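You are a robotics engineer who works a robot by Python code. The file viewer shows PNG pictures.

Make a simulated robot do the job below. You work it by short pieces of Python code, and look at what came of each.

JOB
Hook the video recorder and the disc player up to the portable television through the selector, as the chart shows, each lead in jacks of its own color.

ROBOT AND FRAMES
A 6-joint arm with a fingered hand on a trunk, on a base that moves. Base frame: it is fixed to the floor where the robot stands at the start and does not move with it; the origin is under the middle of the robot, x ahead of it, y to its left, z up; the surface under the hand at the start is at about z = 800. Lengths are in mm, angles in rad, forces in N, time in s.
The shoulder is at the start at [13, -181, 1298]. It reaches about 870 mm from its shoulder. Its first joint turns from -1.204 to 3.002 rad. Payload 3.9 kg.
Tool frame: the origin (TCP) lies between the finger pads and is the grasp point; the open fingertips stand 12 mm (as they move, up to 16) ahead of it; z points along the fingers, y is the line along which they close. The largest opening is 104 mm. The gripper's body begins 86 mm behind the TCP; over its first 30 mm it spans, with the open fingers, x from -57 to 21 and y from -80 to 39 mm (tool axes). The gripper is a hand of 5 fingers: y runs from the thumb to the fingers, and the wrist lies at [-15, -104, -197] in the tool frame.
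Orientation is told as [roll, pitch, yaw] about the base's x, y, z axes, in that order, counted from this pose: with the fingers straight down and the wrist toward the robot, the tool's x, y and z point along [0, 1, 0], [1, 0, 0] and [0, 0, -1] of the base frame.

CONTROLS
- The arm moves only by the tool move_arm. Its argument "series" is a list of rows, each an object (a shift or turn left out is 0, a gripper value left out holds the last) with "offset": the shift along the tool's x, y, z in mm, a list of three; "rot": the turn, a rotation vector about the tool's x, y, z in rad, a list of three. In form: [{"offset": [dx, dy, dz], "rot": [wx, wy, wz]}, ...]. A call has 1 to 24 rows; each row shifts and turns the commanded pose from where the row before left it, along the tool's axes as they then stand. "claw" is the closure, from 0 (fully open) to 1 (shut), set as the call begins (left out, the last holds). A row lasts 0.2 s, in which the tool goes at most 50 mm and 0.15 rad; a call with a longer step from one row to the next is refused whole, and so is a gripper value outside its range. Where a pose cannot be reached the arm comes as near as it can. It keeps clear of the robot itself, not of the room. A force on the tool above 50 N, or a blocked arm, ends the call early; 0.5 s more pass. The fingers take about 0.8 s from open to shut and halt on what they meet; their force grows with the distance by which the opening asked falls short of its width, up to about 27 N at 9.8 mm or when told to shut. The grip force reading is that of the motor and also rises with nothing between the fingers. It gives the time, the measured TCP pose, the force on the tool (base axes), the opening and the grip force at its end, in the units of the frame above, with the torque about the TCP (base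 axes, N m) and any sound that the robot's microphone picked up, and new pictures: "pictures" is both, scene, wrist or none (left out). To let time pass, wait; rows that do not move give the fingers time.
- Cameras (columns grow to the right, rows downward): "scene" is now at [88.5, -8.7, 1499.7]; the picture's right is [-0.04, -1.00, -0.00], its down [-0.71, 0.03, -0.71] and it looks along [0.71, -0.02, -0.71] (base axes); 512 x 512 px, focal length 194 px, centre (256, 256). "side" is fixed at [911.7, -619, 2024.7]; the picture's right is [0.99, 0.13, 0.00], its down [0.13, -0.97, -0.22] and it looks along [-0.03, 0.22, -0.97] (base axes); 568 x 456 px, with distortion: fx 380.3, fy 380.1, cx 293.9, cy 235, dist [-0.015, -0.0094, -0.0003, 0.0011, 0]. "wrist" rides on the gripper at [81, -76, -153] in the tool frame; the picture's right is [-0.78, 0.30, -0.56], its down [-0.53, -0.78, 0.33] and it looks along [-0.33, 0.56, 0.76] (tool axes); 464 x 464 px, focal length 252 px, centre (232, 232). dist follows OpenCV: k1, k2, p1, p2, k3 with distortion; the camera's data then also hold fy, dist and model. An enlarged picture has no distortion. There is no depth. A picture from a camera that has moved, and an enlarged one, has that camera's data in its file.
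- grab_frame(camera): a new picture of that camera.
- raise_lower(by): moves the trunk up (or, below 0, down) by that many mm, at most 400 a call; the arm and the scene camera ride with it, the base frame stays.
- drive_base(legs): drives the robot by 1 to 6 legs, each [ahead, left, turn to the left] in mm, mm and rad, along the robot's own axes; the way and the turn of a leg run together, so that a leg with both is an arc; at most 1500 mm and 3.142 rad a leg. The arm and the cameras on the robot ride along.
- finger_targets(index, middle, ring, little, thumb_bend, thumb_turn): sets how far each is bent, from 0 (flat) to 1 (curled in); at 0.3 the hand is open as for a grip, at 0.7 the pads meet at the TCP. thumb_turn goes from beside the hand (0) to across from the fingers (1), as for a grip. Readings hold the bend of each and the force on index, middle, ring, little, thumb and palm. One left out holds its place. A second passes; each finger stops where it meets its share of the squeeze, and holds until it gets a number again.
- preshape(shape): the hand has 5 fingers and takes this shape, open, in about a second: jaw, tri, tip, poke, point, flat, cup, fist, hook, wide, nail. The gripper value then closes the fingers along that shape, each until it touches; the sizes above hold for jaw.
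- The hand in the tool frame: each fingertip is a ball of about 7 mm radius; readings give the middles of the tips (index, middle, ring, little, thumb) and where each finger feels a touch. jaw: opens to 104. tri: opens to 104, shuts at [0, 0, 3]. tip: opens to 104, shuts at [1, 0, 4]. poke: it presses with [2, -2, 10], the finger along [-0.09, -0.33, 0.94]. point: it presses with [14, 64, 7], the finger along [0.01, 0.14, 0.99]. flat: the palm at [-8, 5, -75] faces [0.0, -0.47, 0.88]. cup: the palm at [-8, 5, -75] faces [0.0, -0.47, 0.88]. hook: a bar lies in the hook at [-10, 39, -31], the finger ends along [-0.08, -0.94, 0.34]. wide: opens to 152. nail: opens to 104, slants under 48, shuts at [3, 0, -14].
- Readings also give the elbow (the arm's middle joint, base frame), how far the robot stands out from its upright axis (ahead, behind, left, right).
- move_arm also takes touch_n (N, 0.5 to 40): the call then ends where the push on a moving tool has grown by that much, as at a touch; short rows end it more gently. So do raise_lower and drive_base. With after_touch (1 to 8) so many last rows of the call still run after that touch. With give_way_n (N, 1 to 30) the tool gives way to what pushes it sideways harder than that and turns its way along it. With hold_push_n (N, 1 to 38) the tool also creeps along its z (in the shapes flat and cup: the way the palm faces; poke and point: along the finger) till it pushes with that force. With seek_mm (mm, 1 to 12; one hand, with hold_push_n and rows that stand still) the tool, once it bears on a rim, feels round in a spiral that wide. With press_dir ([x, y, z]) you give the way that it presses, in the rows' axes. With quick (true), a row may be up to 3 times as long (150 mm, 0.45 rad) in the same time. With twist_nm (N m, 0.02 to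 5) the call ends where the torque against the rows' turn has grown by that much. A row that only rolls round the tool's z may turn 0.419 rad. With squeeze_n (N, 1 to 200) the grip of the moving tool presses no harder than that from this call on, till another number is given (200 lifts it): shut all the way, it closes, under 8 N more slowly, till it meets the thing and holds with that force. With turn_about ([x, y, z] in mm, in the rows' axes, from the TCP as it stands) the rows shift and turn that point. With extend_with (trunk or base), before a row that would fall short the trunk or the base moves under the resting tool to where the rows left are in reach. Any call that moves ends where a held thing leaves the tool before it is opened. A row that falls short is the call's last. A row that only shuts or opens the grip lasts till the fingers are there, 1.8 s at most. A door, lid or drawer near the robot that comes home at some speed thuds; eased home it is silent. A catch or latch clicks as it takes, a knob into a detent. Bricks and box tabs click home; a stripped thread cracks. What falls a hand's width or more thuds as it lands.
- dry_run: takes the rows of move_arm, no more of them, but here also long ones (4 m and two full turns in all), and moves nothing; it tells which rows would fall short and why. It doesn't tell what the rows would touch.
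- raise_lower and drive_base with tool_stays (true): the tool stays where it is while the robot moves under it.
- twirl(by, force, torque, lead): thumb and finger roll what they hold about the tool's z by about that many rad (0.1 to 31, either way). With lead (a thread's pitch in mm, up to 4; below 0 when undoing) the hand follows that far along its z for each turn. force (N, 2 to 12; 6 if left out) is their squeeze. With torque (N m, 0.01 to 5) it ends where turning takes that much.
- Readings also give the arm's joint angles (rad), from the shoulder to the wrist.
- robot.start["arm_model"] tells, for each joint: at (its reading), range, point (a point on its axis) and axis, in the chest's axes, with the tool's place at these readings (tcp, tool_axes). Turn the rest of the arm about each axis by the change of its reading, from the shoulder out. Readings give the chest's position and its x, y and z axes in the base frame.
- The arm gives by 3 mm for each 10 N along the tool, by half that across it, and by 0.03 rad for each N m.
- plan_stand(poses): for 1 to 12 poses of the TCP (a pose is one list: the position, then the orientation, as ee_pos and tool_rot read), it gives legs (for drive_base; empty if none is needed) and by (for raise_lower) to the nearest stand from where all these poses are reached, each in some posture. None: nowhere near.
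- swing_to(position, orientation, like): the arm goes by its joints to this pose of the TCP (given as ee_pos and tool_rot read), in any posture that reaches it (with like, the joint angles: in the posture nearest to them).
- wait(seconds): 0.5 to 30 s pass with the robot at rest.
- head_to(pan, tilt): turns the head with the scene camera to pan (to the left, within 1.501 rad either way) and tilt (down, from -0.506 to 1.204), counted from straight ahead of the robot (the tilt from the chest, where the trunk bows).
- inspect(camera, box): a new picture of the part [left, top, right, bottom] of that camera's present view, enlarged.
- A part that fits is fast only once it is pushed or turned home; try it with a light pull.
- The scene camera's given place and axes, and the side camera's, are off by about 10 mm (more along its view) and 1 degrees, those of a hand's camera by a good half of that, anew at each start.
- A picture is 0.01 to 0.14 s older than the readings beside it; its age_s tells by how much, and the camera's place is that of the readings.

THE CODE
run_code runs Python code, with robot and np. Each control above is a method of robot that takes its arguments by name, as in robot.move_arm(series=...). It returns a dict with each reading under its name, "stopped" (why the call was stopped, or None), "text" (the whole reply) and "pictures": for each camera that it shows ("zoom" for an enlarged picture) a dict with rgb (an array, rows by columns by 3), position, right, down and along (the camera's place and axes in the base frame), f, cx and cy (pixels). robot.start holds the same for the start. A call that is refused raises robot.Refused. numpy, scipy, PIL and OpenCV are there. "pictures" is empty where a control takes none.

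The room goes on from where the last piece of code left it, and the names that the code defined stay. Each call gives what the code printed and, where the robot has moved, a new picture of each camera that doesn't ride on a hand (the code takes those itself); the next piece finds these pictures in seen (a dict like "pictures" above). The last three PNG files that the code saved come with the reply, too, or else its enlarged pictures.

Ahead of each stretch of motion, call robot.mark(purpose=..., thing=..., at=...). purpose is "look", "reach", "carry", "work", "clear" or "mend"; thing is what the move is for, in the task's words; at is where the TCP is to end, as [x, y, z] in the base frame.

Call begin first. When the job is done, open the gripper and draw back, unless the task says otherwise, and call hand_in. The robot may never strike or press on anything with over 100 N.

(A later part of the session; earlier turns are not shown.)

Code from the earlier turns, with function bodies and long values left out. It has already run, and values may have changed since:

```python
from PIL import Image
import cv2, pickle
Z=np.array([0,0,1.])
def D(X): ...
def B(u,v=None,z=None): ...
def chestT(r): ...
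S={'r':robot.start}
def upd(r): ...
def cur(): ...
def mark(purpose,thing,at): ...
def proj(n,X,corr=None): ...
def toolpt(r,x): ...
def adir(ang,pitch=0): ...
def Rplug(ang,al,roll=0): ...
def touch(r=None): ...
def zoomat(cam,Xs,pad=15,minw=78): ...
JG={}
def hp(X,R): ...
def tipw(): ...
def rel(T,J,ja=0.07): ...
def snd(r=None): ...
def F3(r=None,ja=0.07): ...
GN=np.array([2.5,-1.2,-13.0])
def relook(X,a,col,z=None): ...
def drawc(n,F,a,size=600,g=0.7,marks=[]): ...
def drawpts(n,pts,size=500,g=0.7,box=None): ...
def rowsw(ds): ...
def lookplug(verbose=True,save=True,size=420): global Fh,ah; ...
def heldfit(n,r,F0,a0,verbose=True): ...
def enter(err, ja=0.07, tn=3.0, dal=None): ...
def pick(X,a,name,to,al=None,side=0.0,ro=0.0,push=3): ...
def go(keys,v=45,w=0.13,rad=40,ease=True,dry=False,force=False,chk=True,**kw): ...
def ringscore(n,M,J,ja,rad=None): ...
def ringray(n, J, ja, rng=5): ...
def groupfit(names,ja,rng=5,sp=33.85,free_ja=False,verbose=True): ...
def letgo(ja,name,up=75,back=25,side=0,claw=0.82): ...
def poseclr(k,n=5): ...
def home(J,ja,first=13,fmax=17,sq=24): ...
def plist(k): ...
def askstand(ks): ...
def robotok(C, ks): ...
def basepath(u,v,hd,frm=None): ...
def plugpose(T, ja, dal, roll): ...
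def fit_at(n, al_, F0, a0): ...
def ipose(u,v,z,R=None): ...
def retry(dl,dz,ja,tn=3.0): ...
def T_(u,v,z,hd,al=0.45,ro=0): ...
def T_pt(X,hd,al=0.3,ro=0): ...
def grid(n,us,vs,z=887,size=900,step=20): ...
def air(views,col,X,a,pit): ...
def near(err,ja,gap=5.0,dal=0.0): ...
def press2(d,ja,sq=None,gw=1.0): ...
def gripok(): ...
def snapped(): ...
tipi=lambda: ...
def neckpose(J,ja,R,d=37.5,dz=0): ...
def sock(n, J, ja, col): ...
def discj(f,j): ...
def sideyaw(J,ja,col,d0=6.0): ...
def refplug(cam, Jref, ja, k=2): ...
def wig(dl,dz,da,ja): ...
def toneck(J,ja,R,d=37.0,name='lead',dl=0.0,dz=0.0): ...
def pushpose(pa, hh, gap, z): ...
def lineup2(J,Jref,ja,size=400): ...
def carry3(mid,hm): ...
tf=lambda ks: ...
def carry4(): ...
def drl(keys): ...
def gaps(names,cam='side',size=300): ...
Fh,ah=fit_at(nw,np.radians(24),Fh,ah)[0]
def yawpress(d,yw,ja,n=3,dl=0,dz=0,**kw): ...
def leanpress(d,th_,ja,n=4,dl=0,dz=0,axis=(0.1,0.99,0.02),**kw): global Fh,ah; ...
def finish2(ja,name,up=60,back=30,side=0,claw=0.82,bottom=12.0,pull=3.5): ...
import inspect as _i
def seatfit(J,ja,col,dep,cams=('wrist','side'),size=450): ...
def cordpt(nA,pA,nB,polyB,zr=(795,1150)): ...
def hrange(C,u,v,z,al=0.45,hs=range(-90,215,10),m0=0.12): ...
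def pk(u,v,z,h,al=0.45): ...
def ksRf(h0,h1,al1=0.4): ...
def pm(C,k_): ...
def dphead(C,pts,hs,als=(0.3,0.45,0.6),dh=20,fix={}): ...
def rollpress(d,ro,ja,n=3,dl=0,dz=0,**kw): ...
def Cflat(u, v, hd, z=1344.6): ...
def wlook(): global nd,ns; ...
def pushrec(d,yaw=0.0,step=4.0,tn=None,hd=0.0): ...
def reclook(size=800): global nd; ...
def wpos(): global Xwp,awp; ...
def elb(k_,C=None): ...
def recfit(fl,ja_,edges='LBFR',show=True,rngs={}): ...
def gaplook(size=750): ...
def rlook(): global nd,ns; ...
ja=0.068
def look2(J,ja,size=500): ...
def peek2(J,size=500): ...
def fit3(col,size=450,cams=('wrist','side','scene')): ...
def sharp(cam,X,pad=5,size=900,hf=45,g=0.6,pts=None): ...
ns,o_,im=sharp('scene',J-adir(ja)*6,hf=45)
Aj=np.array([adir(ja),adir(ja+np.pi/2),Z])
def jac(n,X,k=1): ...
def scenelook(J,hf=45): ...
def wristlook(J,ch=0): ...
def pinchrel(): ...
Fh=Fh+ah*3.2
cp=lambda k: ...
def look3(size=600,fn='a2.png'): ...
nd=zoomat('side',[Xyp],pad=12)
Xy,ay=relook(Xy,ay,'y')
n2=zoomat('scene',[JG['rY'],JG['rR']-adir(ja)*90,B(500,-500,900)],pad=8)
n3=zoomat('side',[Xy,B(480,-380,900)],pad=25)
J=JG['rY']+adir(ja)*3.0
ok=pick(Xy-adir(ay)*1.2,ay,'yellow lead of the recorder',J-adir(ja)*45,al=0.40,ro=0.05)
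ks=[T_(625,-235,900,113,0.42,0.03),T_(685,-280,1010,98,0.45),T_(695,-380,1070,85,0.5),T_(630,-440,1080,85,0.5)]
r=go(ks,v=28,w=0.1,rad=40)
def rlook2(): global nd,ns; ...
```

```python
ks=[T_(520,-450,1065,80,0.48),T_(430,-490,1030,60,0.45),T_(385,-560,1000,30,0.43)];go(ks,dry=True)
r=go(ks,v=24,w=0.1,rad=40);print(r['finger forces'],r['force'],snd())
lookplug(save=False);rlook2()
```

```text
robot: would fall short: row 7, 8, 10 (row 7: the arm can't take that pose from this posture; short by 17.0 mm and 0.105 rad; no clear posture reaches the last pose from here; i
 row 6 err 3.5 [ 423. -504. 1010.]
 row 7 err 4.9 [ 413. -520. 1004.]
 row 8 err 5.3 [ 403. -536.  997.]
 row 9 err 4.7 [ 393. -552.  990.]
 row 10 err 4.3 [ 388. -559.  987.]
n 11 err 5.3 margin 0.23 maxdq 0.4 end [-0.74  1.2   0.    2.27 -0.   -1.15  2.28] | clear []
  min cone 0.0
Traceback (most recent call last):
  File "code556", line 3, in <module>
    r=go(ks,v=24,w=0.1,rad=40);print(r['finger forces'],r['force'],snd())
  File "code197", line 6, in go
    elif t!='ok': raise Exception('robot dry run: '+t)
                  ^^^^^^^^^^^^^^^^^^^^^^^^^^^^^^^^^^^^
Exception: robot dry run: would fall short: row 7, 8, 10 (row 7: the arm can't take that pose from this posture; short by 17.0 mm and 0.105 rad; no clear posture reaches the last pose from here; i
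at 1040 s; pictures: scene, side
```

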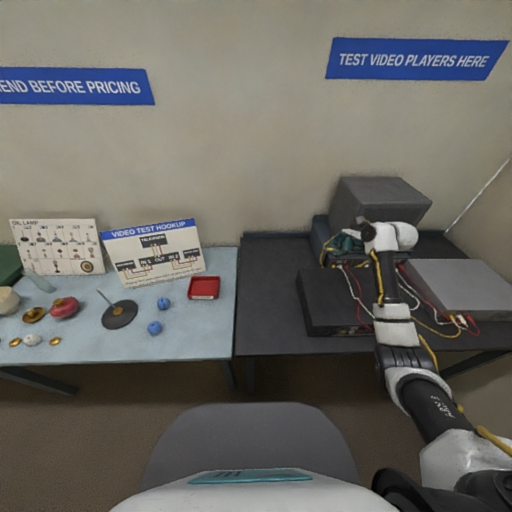

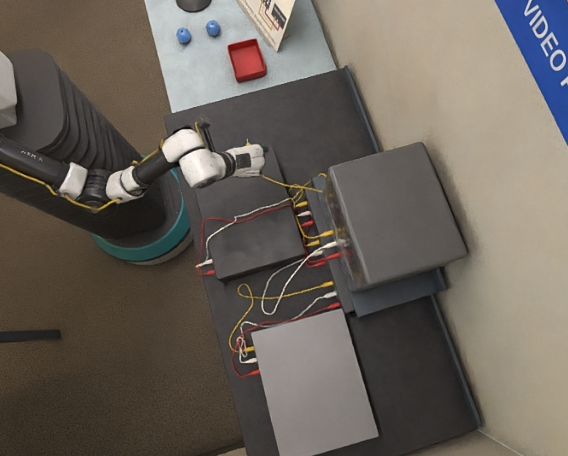

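```python
C=chestT(S['r'])
for p_ in [(540,-450,1020),(480,-470,980),(430,-510,960),(390,-570,950),(360,-640,945),(350,-700,935)]:
    for ro_ in (0,-0.2,0.15):
        print(p_,ro_,' '.join('%d:%.2f'%(h_,pm(C,T_(*p_,h_,0.42,ro_))) for h_ in range(-40,100,10)))
```

```text
(540, -450, 1020) 0 -40:0.04 -30:0.14 -20:0.23 -10:0.28 0:0.30 10:0.34 20:0.39 30:0.46 40:0.55 50:0.56 60:0.55 70:0.57 80:0.60 90:0.66
(540, -450, 1020) -0.2 -40:0.03 -30:0.15 -20:0.24 -10:0.24 0:0.25 10:0.28 20:0.32 30:0.38 40:0.46 50:0.55 60:0.52 70:0.52 80:0.55 90:0.59
(540, -450, 1020) 0.15 -40:0.04 -30:0.12 -20:0.19 -10:0.25 0:0.31 10:0.35 20:0.38 30:0.41 40:0.44 50:0.47 60:0.51 70:0.53 80:0.54 90:0.52
(480, -470, 980) 0 -40:0.06 -30:0.17 -20:0.27 -10:0.32 0:0.35 10:0.39 20:0.46 30:0.50 40:0.46 50:0.44 60:0.44 70:0.46 80:0.49 90:0.55
(480, -470, 980) -0.2 -40:0.06 -30:0.18 -20:0.26 -10:0.26 0:0.28 10:0.32 20:0.37 30:0.45 40:0.49 50:0.46 60:0.44 70:0.45 80:0.47 90:0.51
(480, -470, 980) 0.15 -40:0.06 -30:0.15 -20:0.22 -10:0.29 0:0.35 10:0.40 20:0.45 30:0.49 40:0.47 50:0.46 60:0.47 70:0.50 80:0.54 90:0.60
(430, -510, 960) 0 -40:0.07 -30:0.17 -20:0.27 -10:0.37 0:0.46 10:0.50 20:0.44 30:0.41 40:0.39 50:0.39 60:0.40 70:0.43 80:0.46 90:0.51
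(430, -510, 960) -0.2 -40:0.07 -30:0.20 -20:0.33 -10:0.37 0:0.40 10:0.45 20:0.51 30:0.46 40:0.43 50:0.42 60:0.43 70:0.46 80:0.43 90:0.41
(430, -510, 960) 0.15 -40:0.06 -30:0.15 -20:0.23 -10:0.30 0:0.37 10:0.45 20:0.41 30:0.39 40:0.38 50:0.39 60:0.41 70:0.45 80:0.49 90:0.55
(390, -570, 950) 0 -40:0.06 -30:0.16 -20:0.26 -10:0.36 0:0.47 10:0.42 20:0.40 30:0.39 40:0.32 50:-1.00 60:-1.00 70:-1.00 80:-1.00 90:-1.00
(390, -570, 950) -0.2 -40:0.07 -30:0.19 -20:0.32 -10:0.44 0:0.56 10:0.50 20:0.46 30:0.44 40:0.46 50:0.28 60:-1.00 70:-1.00 80:-1.00 90:-1.00
(390, -570, 950) 0.15 -40:0.05 -30:0.14 -20:0.23 -10:0.33 0:0.41 10:0.38 20:0.37 30:0.35 40:-1.00 50:-1.00 60:-1.00 70:-1.00 80:-1.00 90:-1.00
(360, -640, 945) 0 -40:0.07 -30:0.18 -20:0.30 -10:0.44 0:0.45 10:0.36 20:-1.00 30:-1.00 40:-1.00 50:-1.00 60:-1.00 70:-1.00 80:-1.00 90:-1.00
(360, -640, 945) -0.2 -40:0.08 -30:0.20 -20:0.32 -10:0.45 0:0.54 10:0.50 20:0.44 30:0.00 40:-1.00 50:-1.00 60:-1.00 70:-1.00 80:-1.00 90:-1.00
(360, -640, 945) 0.15 -40:0.11 -30:0.22 -20:0.36 -10:0.43 0:0.20 10:-1.00 20:-1.00 30:-1.00 40:-1.00 50:-1.00 60:-1.00 70:-1.00 80:-1.00 90:-1.00
(350, -700, 935) 0 -40:0.18 -30:0.30 -20:0.45 -10:0.53 0:0.13 10:-1.00 20:-1.00 30:-1.00 40:-1.00 50:-1.00 60:-1.00 70:-1.00 80:-1.00 90:-1.00
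(350, -700, 935) -0.2 -40:0.15 -30:0.27 -20:0.40 -10:0.54 0:0.59 10:0.41 20:-1.00 30:-1.00 40:-1.00 50:-1.00 60:-1.00 70:-1.00 80:-1.00 90:-1.00
(350, -700, 935) 0.15 -40:0.27 -30:0.35 -20:0.32 -10:-1.00 0:-1.00 10:-1.00 20:-1.00 30:-1.00 40:-1.00 50:-1.00 60:-1.00 70:-1.00 80:-1.00 90:-1.00
at 1040 s; pictures: none, as the robot has not moved
```

```python
ks=[T_(550,-450,1045,75,0.46),T_(470,-480,990,45,0.42,-0.1),T_(410,-540,968,15,0.42,-0.15),T_(380,-590,958,0,0.42,-0.15)];go(ks,dry=True)
r=go(ks,v=24,w=0.11,rad=40);print(r['finger forces'],r['force'],snd())
lookplug(save=False);rlook2()
```

```text
robot: ok
n 13 err 0 margin 0.4 maxdq 0.18 end [-0.29  0.37  0.    2.02 -0.5  -1.49  1.88] | clear []
  min cone 0.47
[8.9, 0.0, 0.0, 0.1, 8.5, 0.1] [0.1, 0.1, 0.3] []
held [23.6]: ahead 20.0 off [-1.1 -1.4  3.1] al 18.3 yaw -3.6
at 1045 s; pictures: scene, side, a1.png
```

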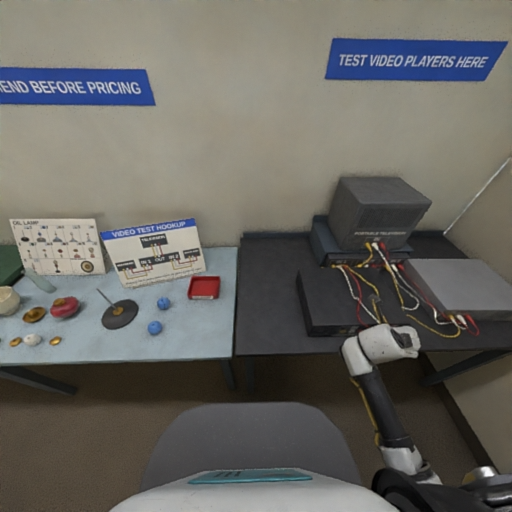

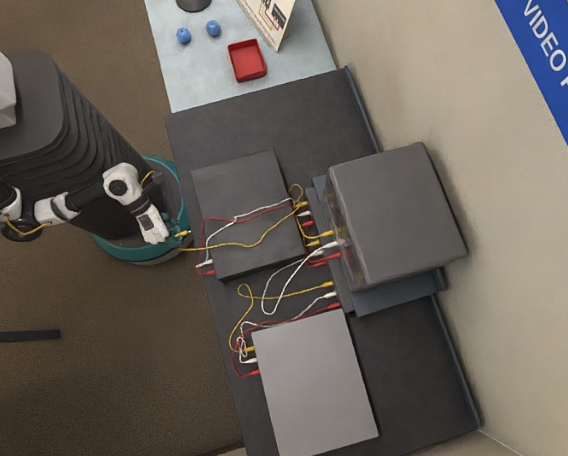

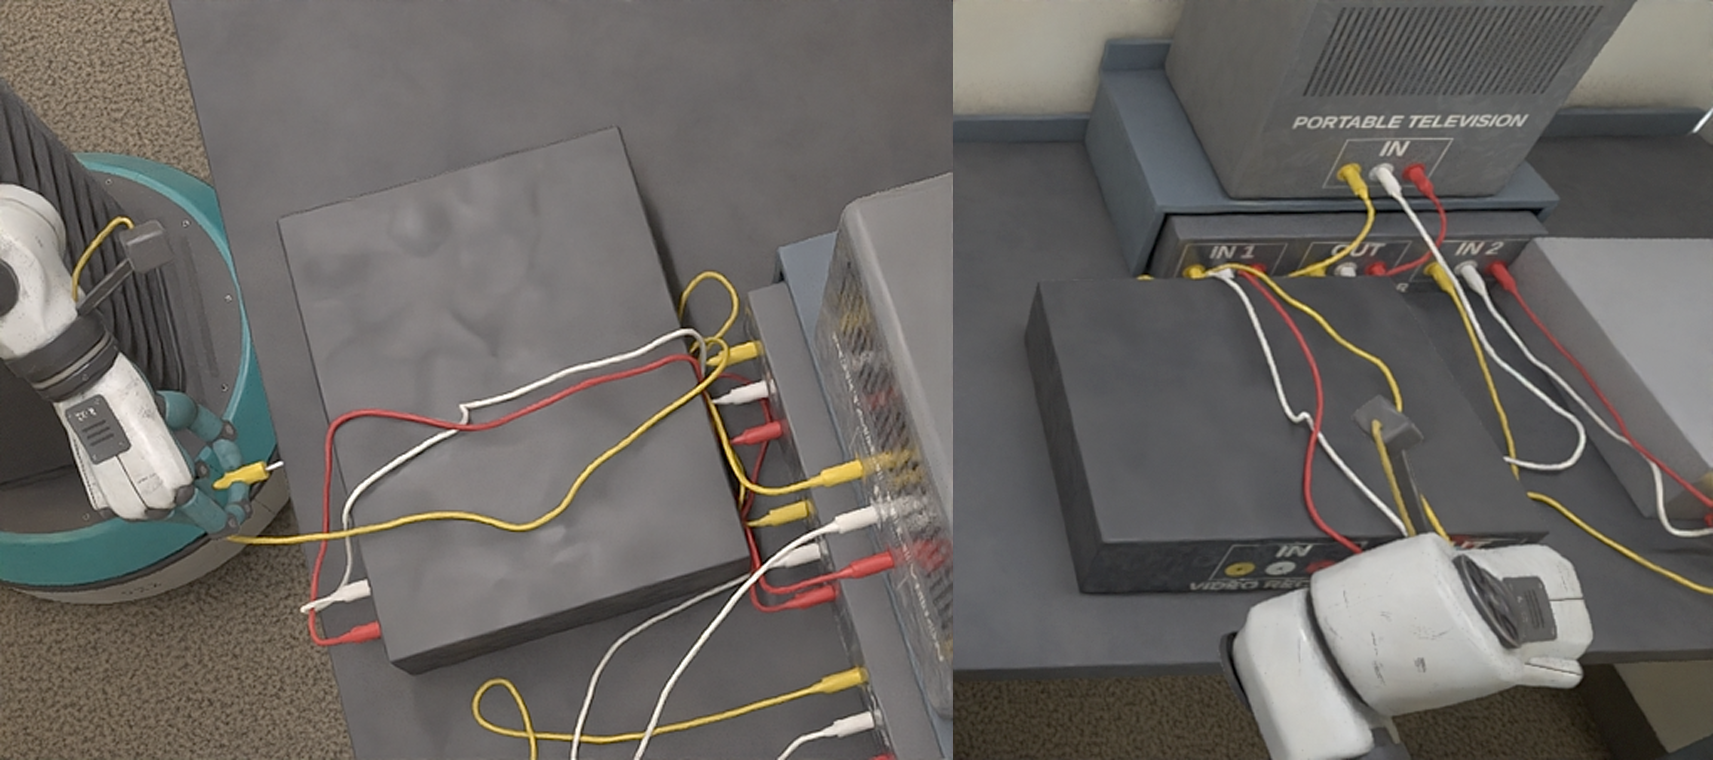

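```python
l_=adir(ja+np.pi/2);a_=adir(ja)
kA=plugpose(J-a_*25+l_*40+Z*55,ja,0.04,-0.3);kB=plugpose(J-a_*22+l_*36+Z*6,ja,0.06,-0.35);kC=plugpose(J-a_*15+l_*15,ja,0.06,-0.35);k=plugpose(J-a_*10+l_*1,ja,0.06,-0.35)
print(cp(k),poseclr(kB));go([kA,kB,kC,k],dry=True)
mark('carry','yellow lead of the recorder',k[0])
r=go([kA,kB],v=18,w=0.08,rad=15);print(r['finger forces'],F3(ja=ja),snd(),touch())
lookplug(save=False);print(rel(tipw(),J,ja).round(1),rel(cur()[1]@ah,0,ja).round(2))
look3()
```

```text
[-13. 124. 126.] (np.float64(0.6), [('plug-rec', 19), ('thumb-desk', 33), ('plug-desk', 37), ('thumb-rec', 44), ('index-rec', 50)])
  robot: ok
n 5 err 0 margin 0.58 maxdq 0.17 end [-0.16  0.27  0.    1.41 -0.85 -1.15  2.11] | clear [('plug-rec', 8, 4), ('thumb-desk', 27, 4)]
  min cone 0.52
[8.7, 0.0, 0.1, 0.0, 8.7, 0.0] [ 0.3 -0.1  0.5] [] ['touch: [[4.4, 4.3, -12.8], -, -, -, [4.6, -7.7, -12.3]]']
held [23.0]: ahead 20.0 off [-1.1 -1.4  3. ] al 19.0 yaw -3.4
[-21.2  36.9   5.2] [ 1.   -0.01  0.03]
(600, 1952, 3)
at 1047 s; pictures: scene, side, a2.png
```

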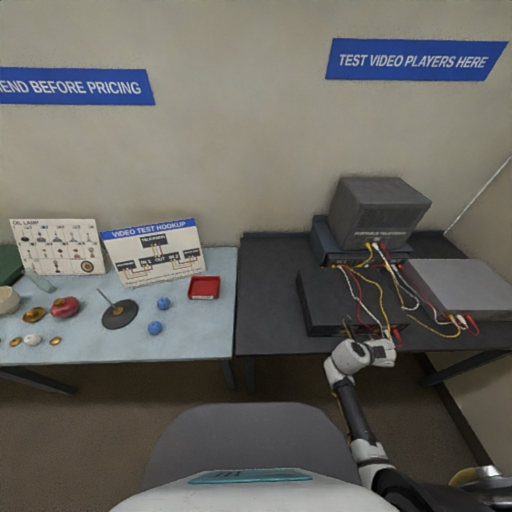

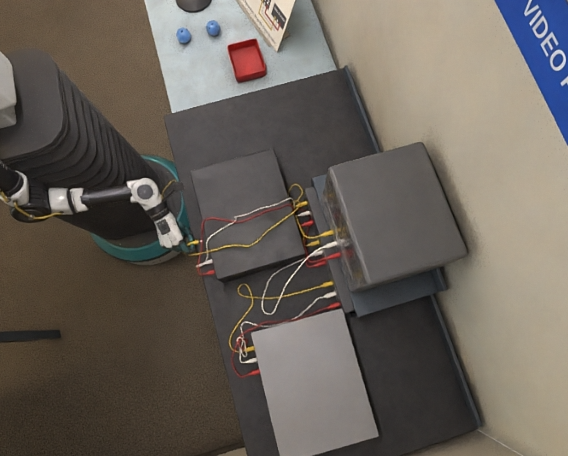

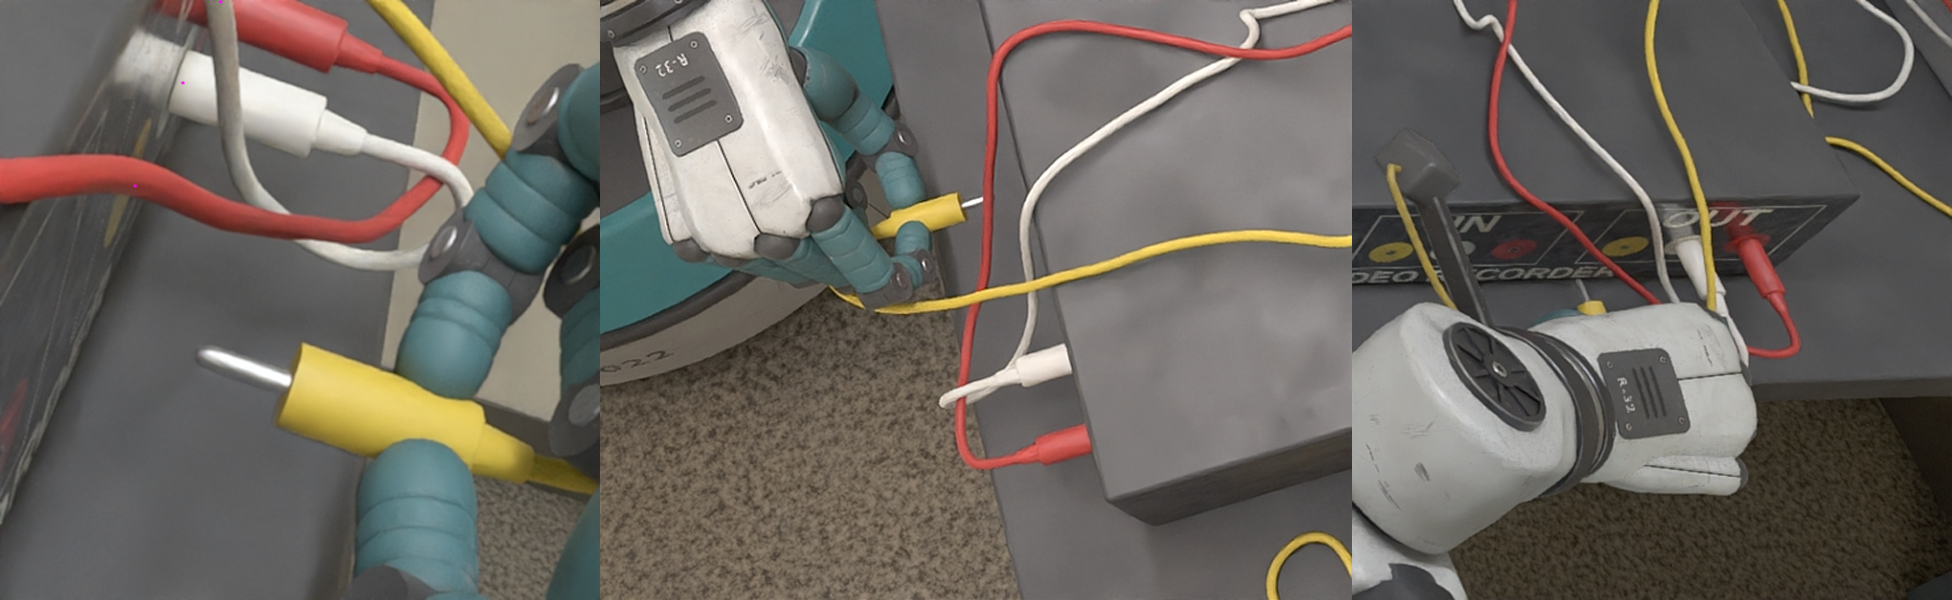

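```python
kC=plugpose(J-a_*15+l_*18-Z*4,ja,0.05,-0.35);k=plugpose(J-a_*9.5+l_*0.5-Z*0.5,ja,0.05,-0.35)
r=go([kC,k],v=6,w=0.05,rad=8,force=True,touch_n=3.0);print(r['finger forces'],F3(ja=ja),snd(),touch())
lookplug(save=False);print(rel(tipw(),J,ja).round(1),rel(cur()[1]@ah,0,ja).round(2))
look3()
Image.fromarray(np.hstack([scenelook(J),wristlook(J)])).save('a1.png')
```

```text
[8.8, 0.0, 0.1, 0.1, 9.0, 0.0] [-0.3  0.3 -1.1] [] ['touch: [[2.8, 4.8, -12.1], -, -, -, [3.8, -6.9, -12.0]]']
held [20.7]: ahead 20.3 off [-1.4 -2.7  3.2] al 21.6 yaw -2.7
[-9.2 -0.7 -3.8] [ 1.   -0.03 -0.01]
(600, 1952, 3)
[409. 361.] [461. 529.] [562. 749.] [[-7.4, -15.4, 7.0], [-15.3, 0.4, -7.0]]
[[386.0, 408.0], [524.0, 495.0]] [[-16.5, -4.8, 3.6], [-5.5, 11.4, -11.9]]
at 1049 s; pictures: scene, side, a2.png, a1.png
```

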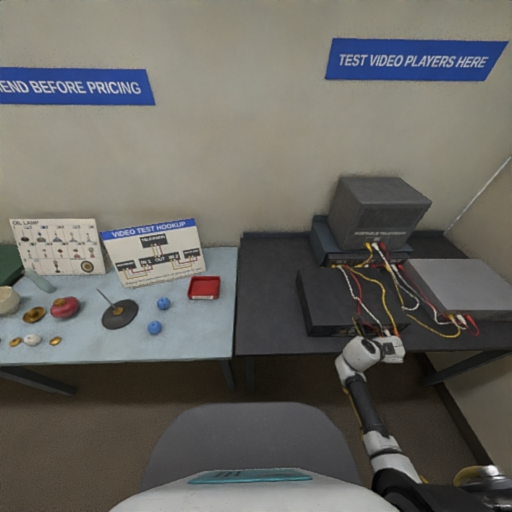

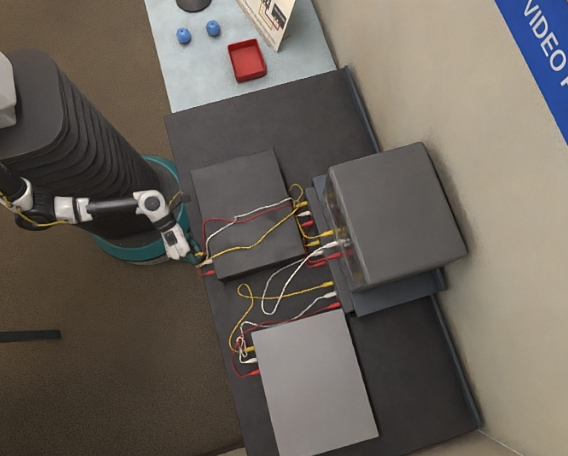

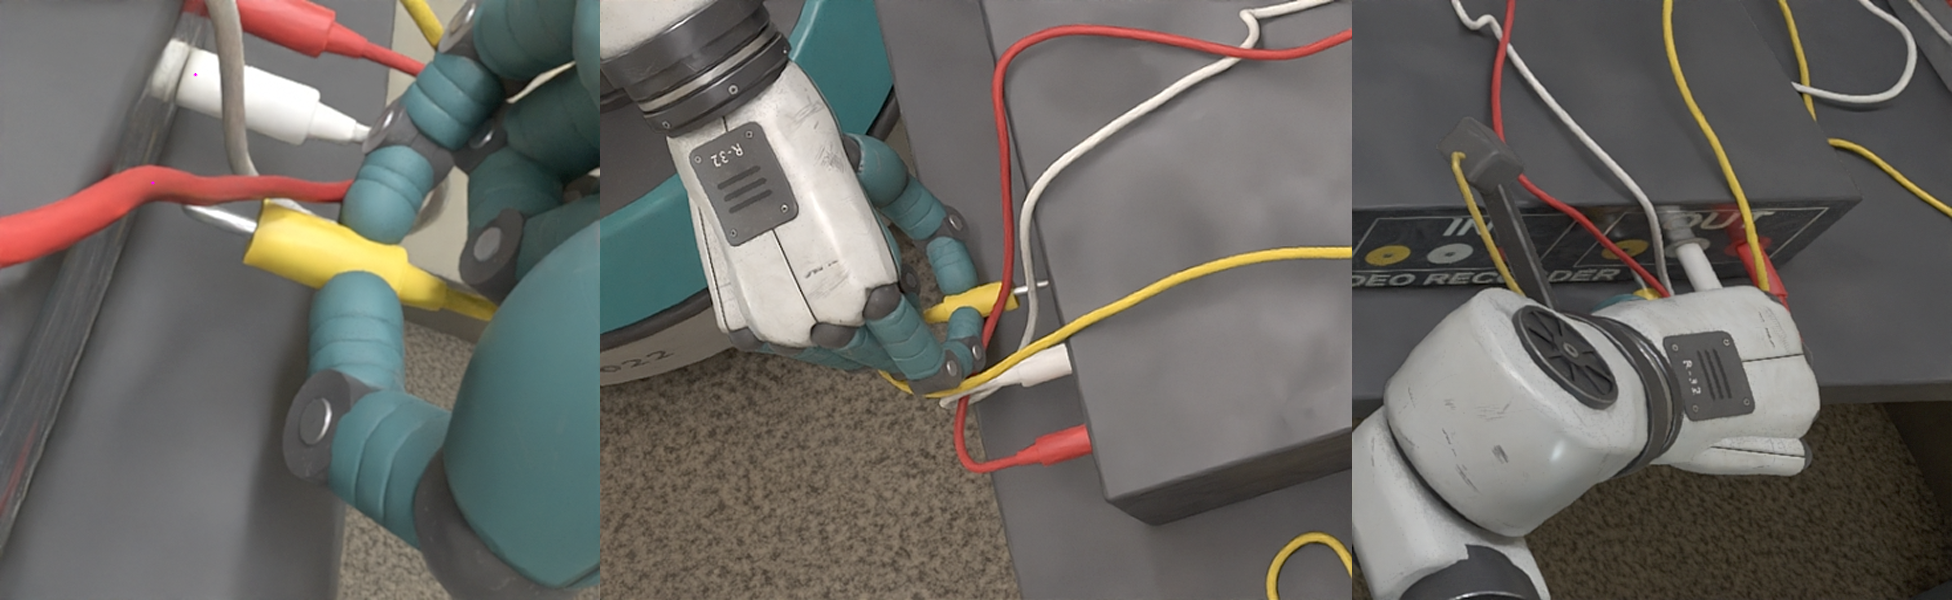

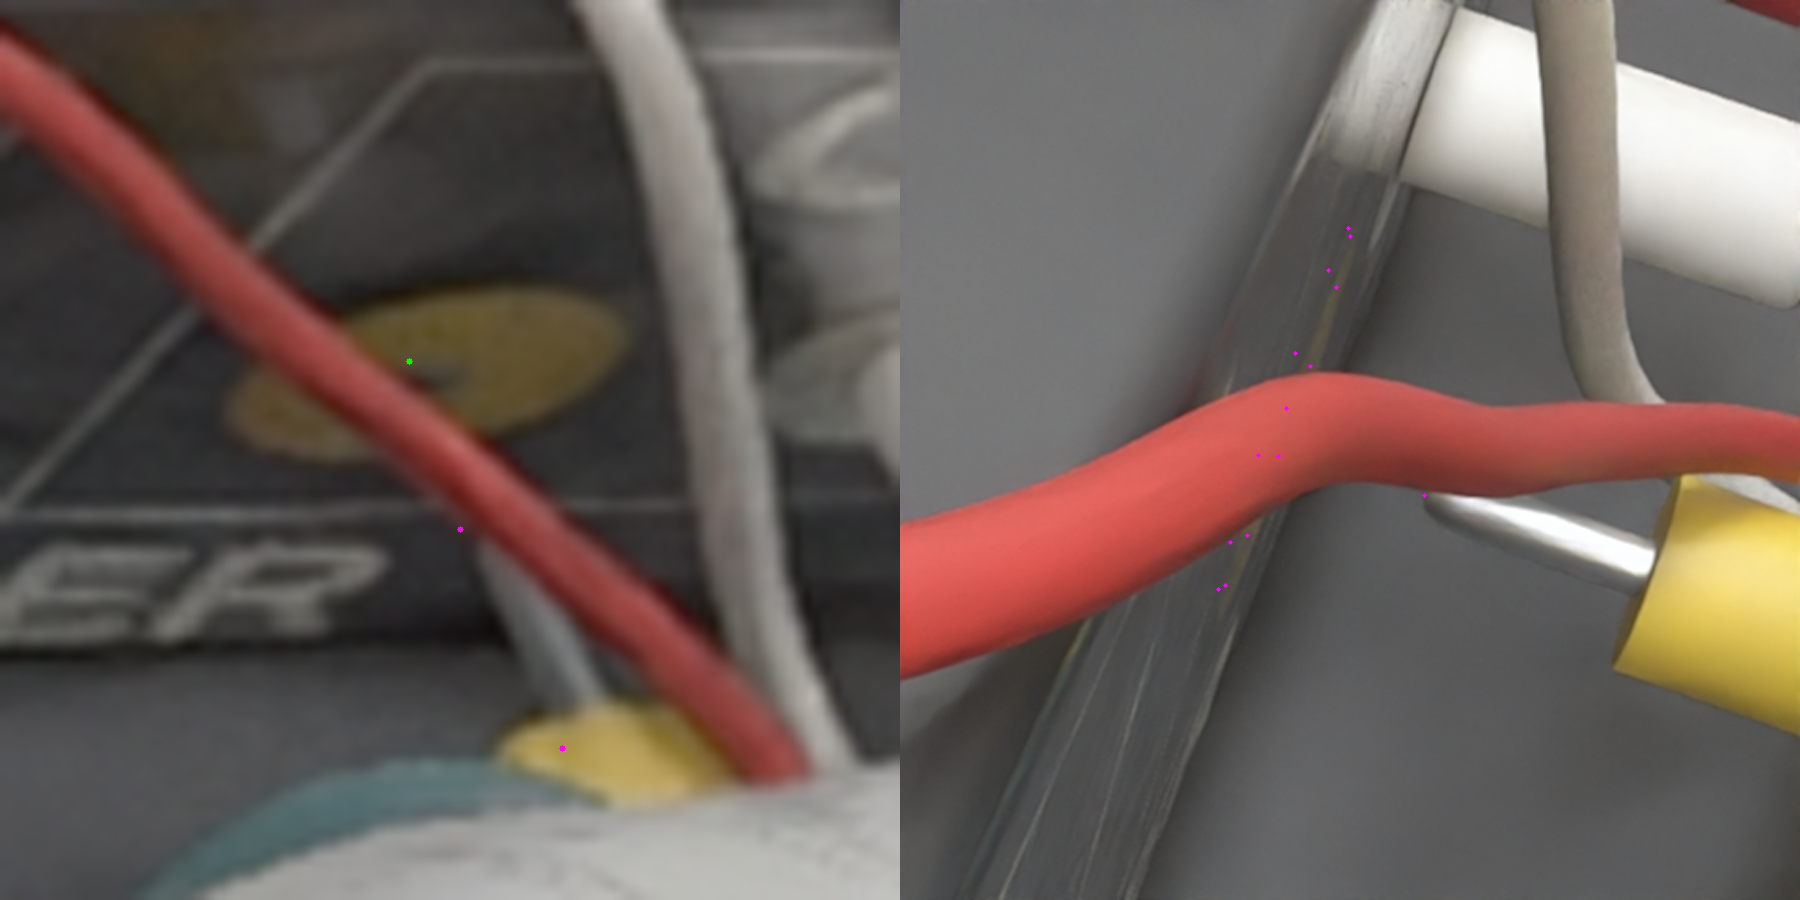

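```python
e=np.array([-8.4,0.3,-1.6]);J=tipw()-e@Aj;JG['rY']=J.copy();print(D(J).round(1))
mark('work','yellow lead of the recorder',cur()[0]+adir(ja)*22)
d=enter(e+[0,0.3,0],ja,2.5,0.0)
nw=lookplug(save=False);print('tip',rel(tipw(),J,ja).round(1),rel(cur()[1]@ah,0,ja).round(2),'pinch',pinchrel())
Image.fromarray(np.hstack([scenelook(J),wristlook(J)])).save('a1.png')
```

```text
[ 443.9 -629.6  837.5]
enter: stopped True moved [ 9.4 -1.1  4.4] depth 1.0 F [ 0.5  0.1 -0.9] [12.6, 0.0, 0.0, 0.1, 12.2, 0.0] []
held [10.0]: ahead 20.1 off [ 0.1 -6.5  3.4] al 1.7 yaw 2.0
tip [ 0.3  4.2 13.7] [0.93 0.04 0.35] pinch [-31.6   2.9   1.7]
[405. 360.] [433. 261.] [506. 500.] [[-7.4, -15.4, 7.0], [-15.3, 0.4, -6.9]]
[[433.0, 504.0], [463.0, 387.0]] [[-16.2, -4.5, 3.8], [-5.5, 11.7, -11.5]]
at 1051 s; pictures: scene, side, a1.png
```

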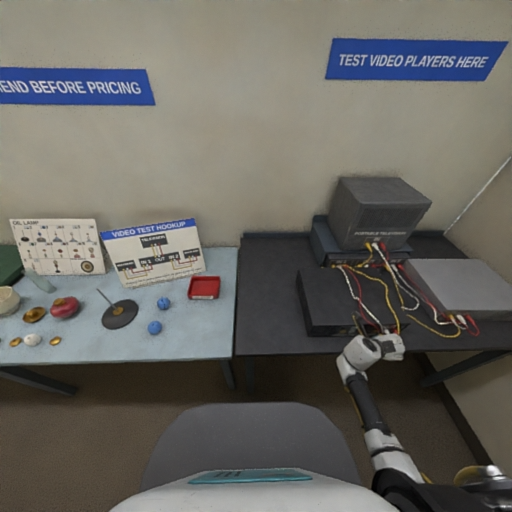

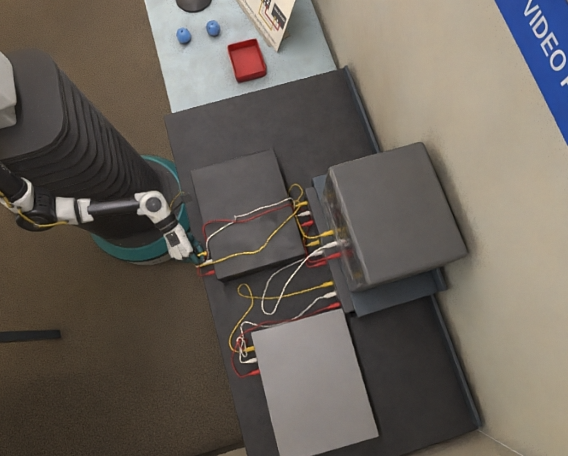

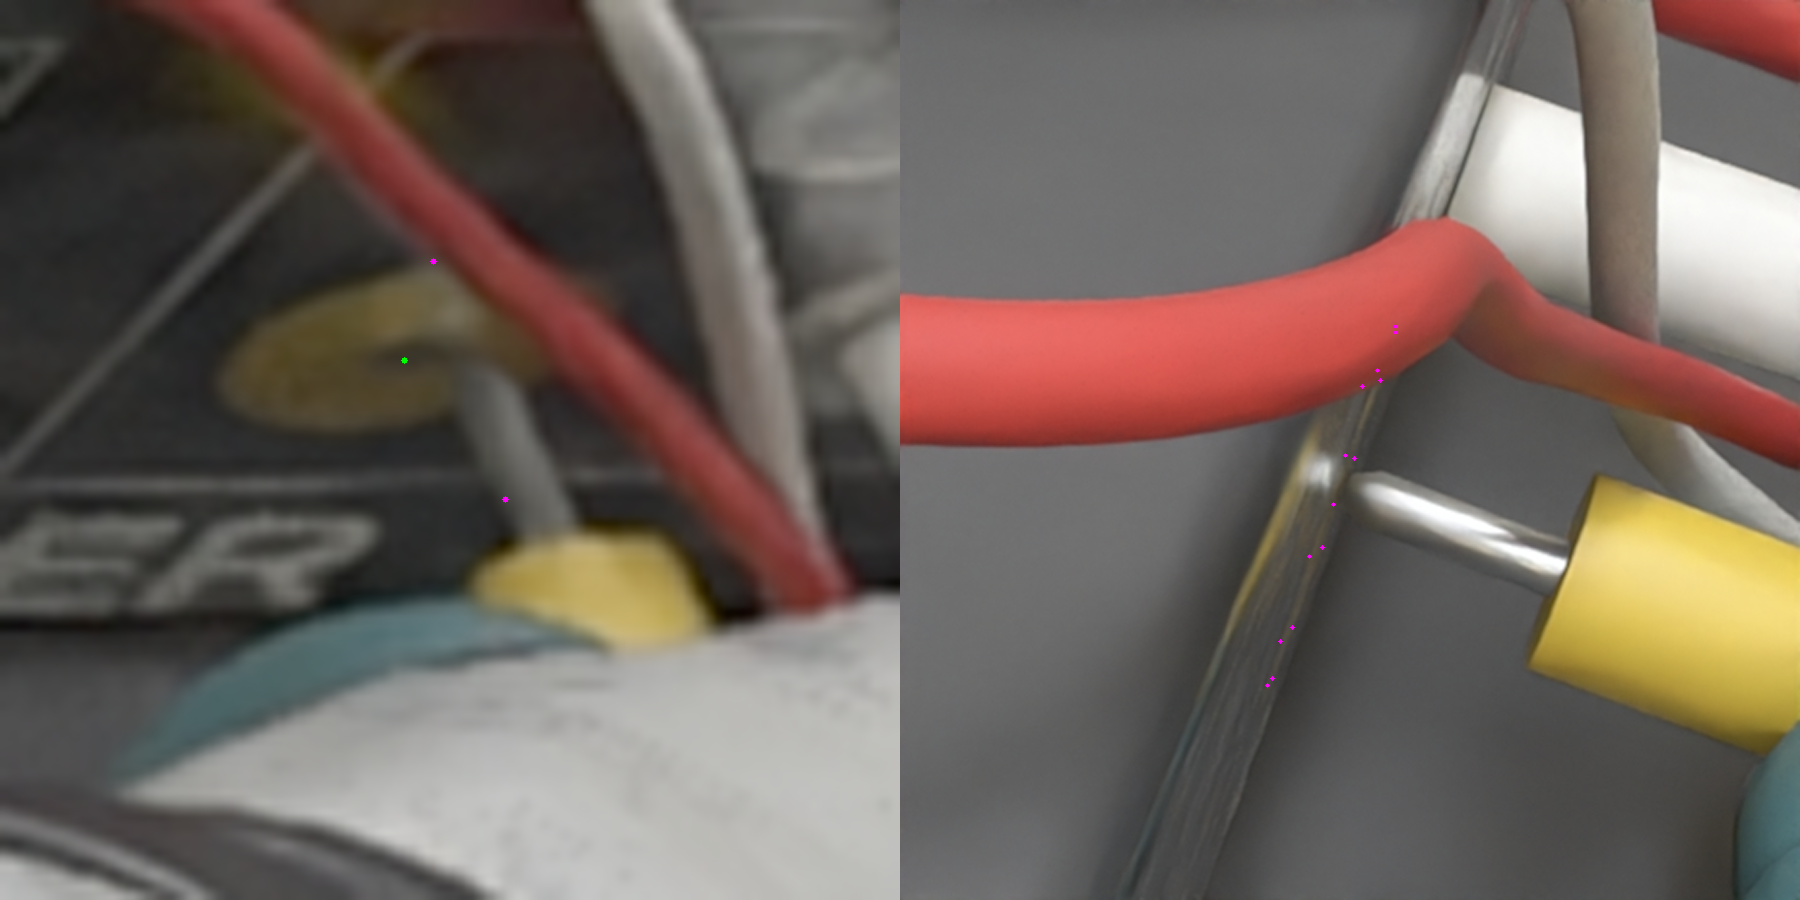

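```python
def setheld(ahead,off,al,yaw):
    global Fh,ah
    al=np.radians(al);yaw=np.radians(yaw);ah=np.array([np.cos(al)*np.cos(yaw),np.sin(yaw),np.sin(al)*np.cos(yaw)]);Fh=GN+ah*ahead+np.array(off)
setheld(20.3,[-1.4,-2.7,3.2],21.6,-2.7);print('old model tip',rel(tipw(),J,ja).round(1))
p,R=cur();nw=zoomat('wrist',[toolpt(S['r'],Fh-ah*5)],pad=8);im1=drawc(nw,p+R@Fh,R@ah,600)
nd=zoomat('side',[J-a_*20],pad=5);im2=drawpts(nd,proj(nd,np.array([J,tipw(),p+R@Fh,J-l_*33.85-a_*14,J-l_*33.85-a_*28,J-l_*67.7-a_*14,J-l_*67.7-a_*28])),600,box=(proj(nd,J-a_*20-l_*25),100))
Image.fromarray(np.hstack([im1,im2])).save('a1.png')
```

```text
old model tip [ 1.  -0.8  2.8]
at 1051 s; pictures: a1.png
```

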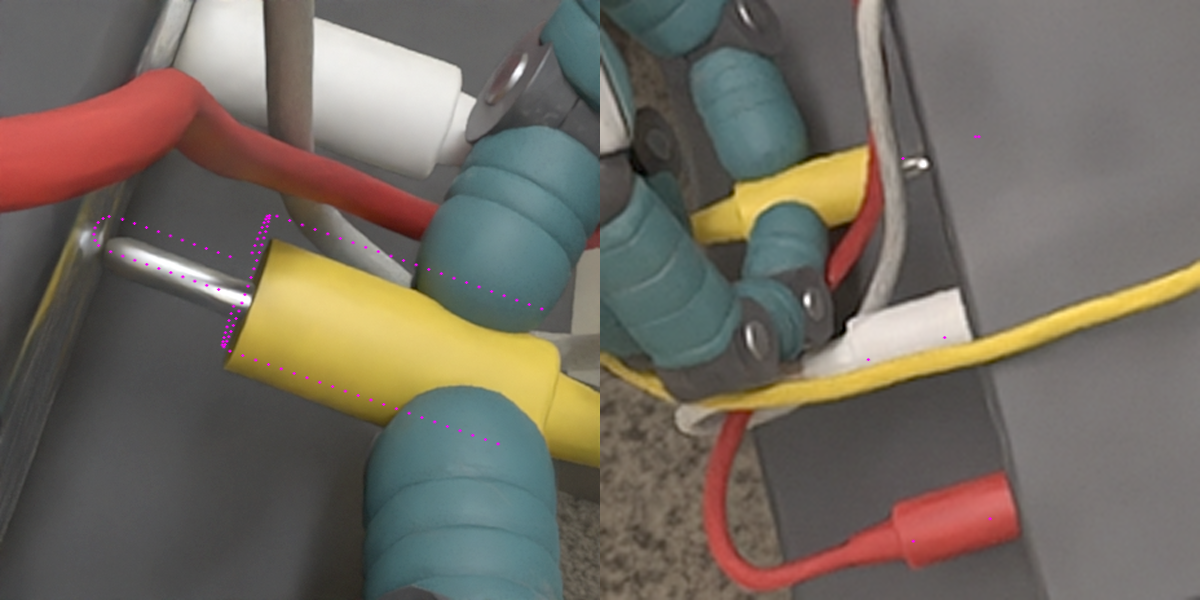

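```python
src=_i.getsource(heldfit).replace('def heldfit(','def heldfit2(').replace('(-18,-12,-6,0,6,12)','(-3,0,3)').replace('(-5,0,5)','(-4,-2,0)').replace('(-6,-5,-4,-3,-2,-1,0,1,2,3)','(-1,0,1)').replace('(-3,-2,-1,0,1,2)','(-5,-4,-3,-2,-1)')
exec(src)
def lookplug2(size=600):
    global Fh,ah
    nw=zoomat('wrist',[toolpt(S['r'],Fh-ah*5)],pad=5);Fh,ah=heldfit2(nw,S['r'],Fh,ah);p,R=cur();print('tip',rel(tipw(),J,ja).round(1),rel(R@ah,0,ja).round(2),'pinch',pinchrel());return drawc(nw,p+R@Fh,R@ah,size)
setheld(20.0,[-1.4,-3.7,3.2],24,-2.7)
im1=lookplug2(700);print(touch(),S['r']['fingertips'],F3(ja=ja))
im2=scenelook(J)
Image.fromarray(np.hstack([im1,cv2.resize(im2,(700,700))])).save('a1.png')
```

```text
held [22.2]: ahead 19.5 off [-1.5 -5.1  3.2] al 21.6 yaw -2.0
tip [0.2 1.  2.1] [ 1.   -0.02  0.01] pinch [-33.2   1.5   1.7]
['touch: [[7.9, 2.9, -8.9], -, -, -, [5.5, -8.9, -8.2]]'] [[10.0, 6.4, -13.9], [-8.5, -1.5, -58.0], [-25.3, -4.6, -65.4], [-37.2, -5.6, -70.8], [1.0, -13.2, -14.3]] [ 0.5  0.1 -0.9]
[405. 360.] [402. 343.] [502. 561.] [[-7.4, -15.4, 7.0], [-15.3, 0.4, -6.9]]
at 1051 s; pictures: a1.png
```

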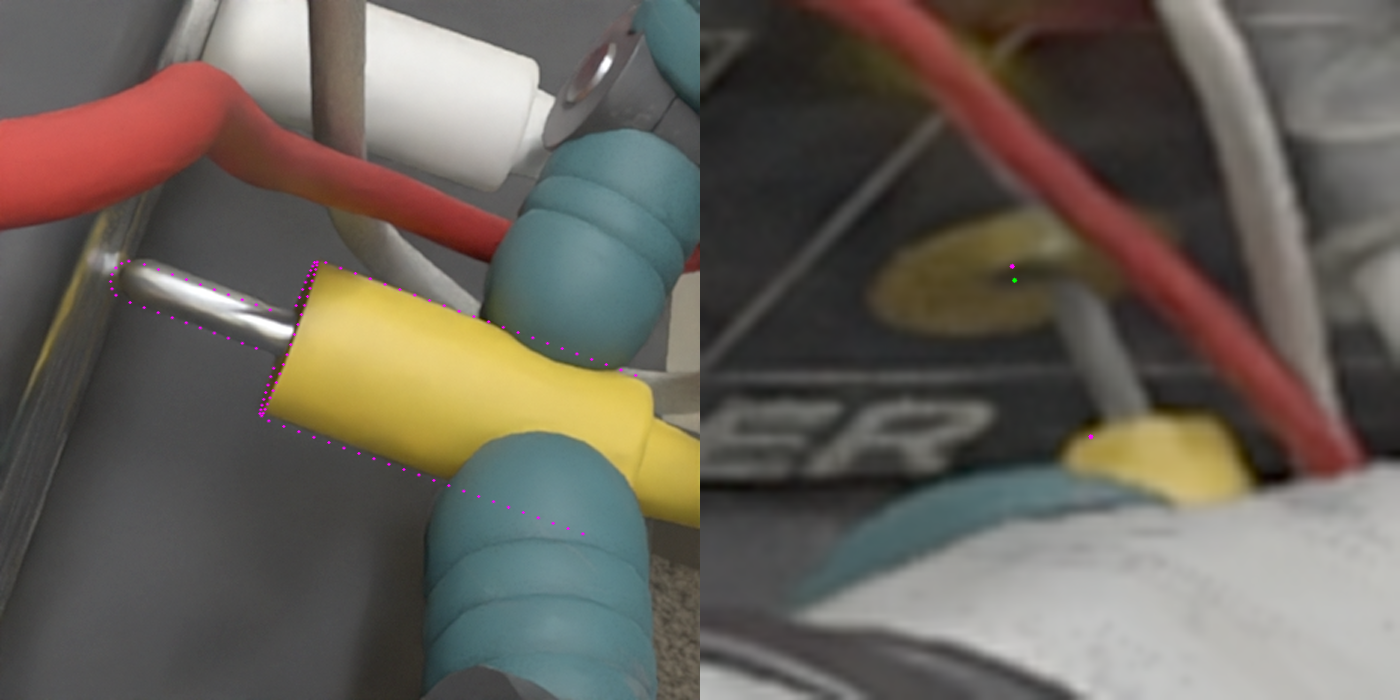

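```python
mark('mend','yellow lead of the recorder',cur()[0]+l_*3.6+Z*1.8-a_*1.5)
p0=cur()[0]
r=upd(robot.move_arm(series=rowsw([-a_*1.5+(l_*3.6+Z*1.8)*0.15,-a_*0.5+(l_*3.6+Z*1.8)*0.45,a_*0.3+(l_*3.6+Z*1.8)*0.4])))
print(rel(cur()[0],p0,ja).round(1),F3(ja=ja),r['finger forces'],touch(),r['fingertips'][0],r['fingertips'][4])
def sidelook(size=900):
    nd=zoomat('side',[J-a_*20],pad=5);return drawpts(nd,proj(nd,np.array([J-a_*14,J-a_*28,J-a_*42,J-l_*33.85-a_*14,J-l_*33.85-a_*28,J-l_*67.7-a_*14,J-l_*67.7-a_*28])),size,box=(proj(nd,J-a_*20-l_*25),100))
Image.fromarray(np.hstack([scenelook(J),wristlook(J)])).save('a1.png')
Image.fromarray(sidelook(700)).save('a2.png')
```

```text
[-1.5  2.8  1.2] [ 0.  -0.4 -0.6] [11.3, 0.0, 0.1, 0.0, 10.8, 0.1] ['touch: [[1.1, 4.6, -10.3], -, -, -, [0.6, -7.6, -10.0]]'] [2.6, 8.2, -13.5] [1.0, -12.6, -14.4]
[405. 360.] [378. 359.] [479. 578.] [[-7.4, -15.4, 7.0], [-15.3, 0.4, -6.9]]
[[441.0, 444.0], [457.0, 457.0]] [[-15.8, -4.4, 3.6], [-5.4, 11.3, -11.2]]
at 1053 s; pictures: scene, side, a1.png, a2.png
```

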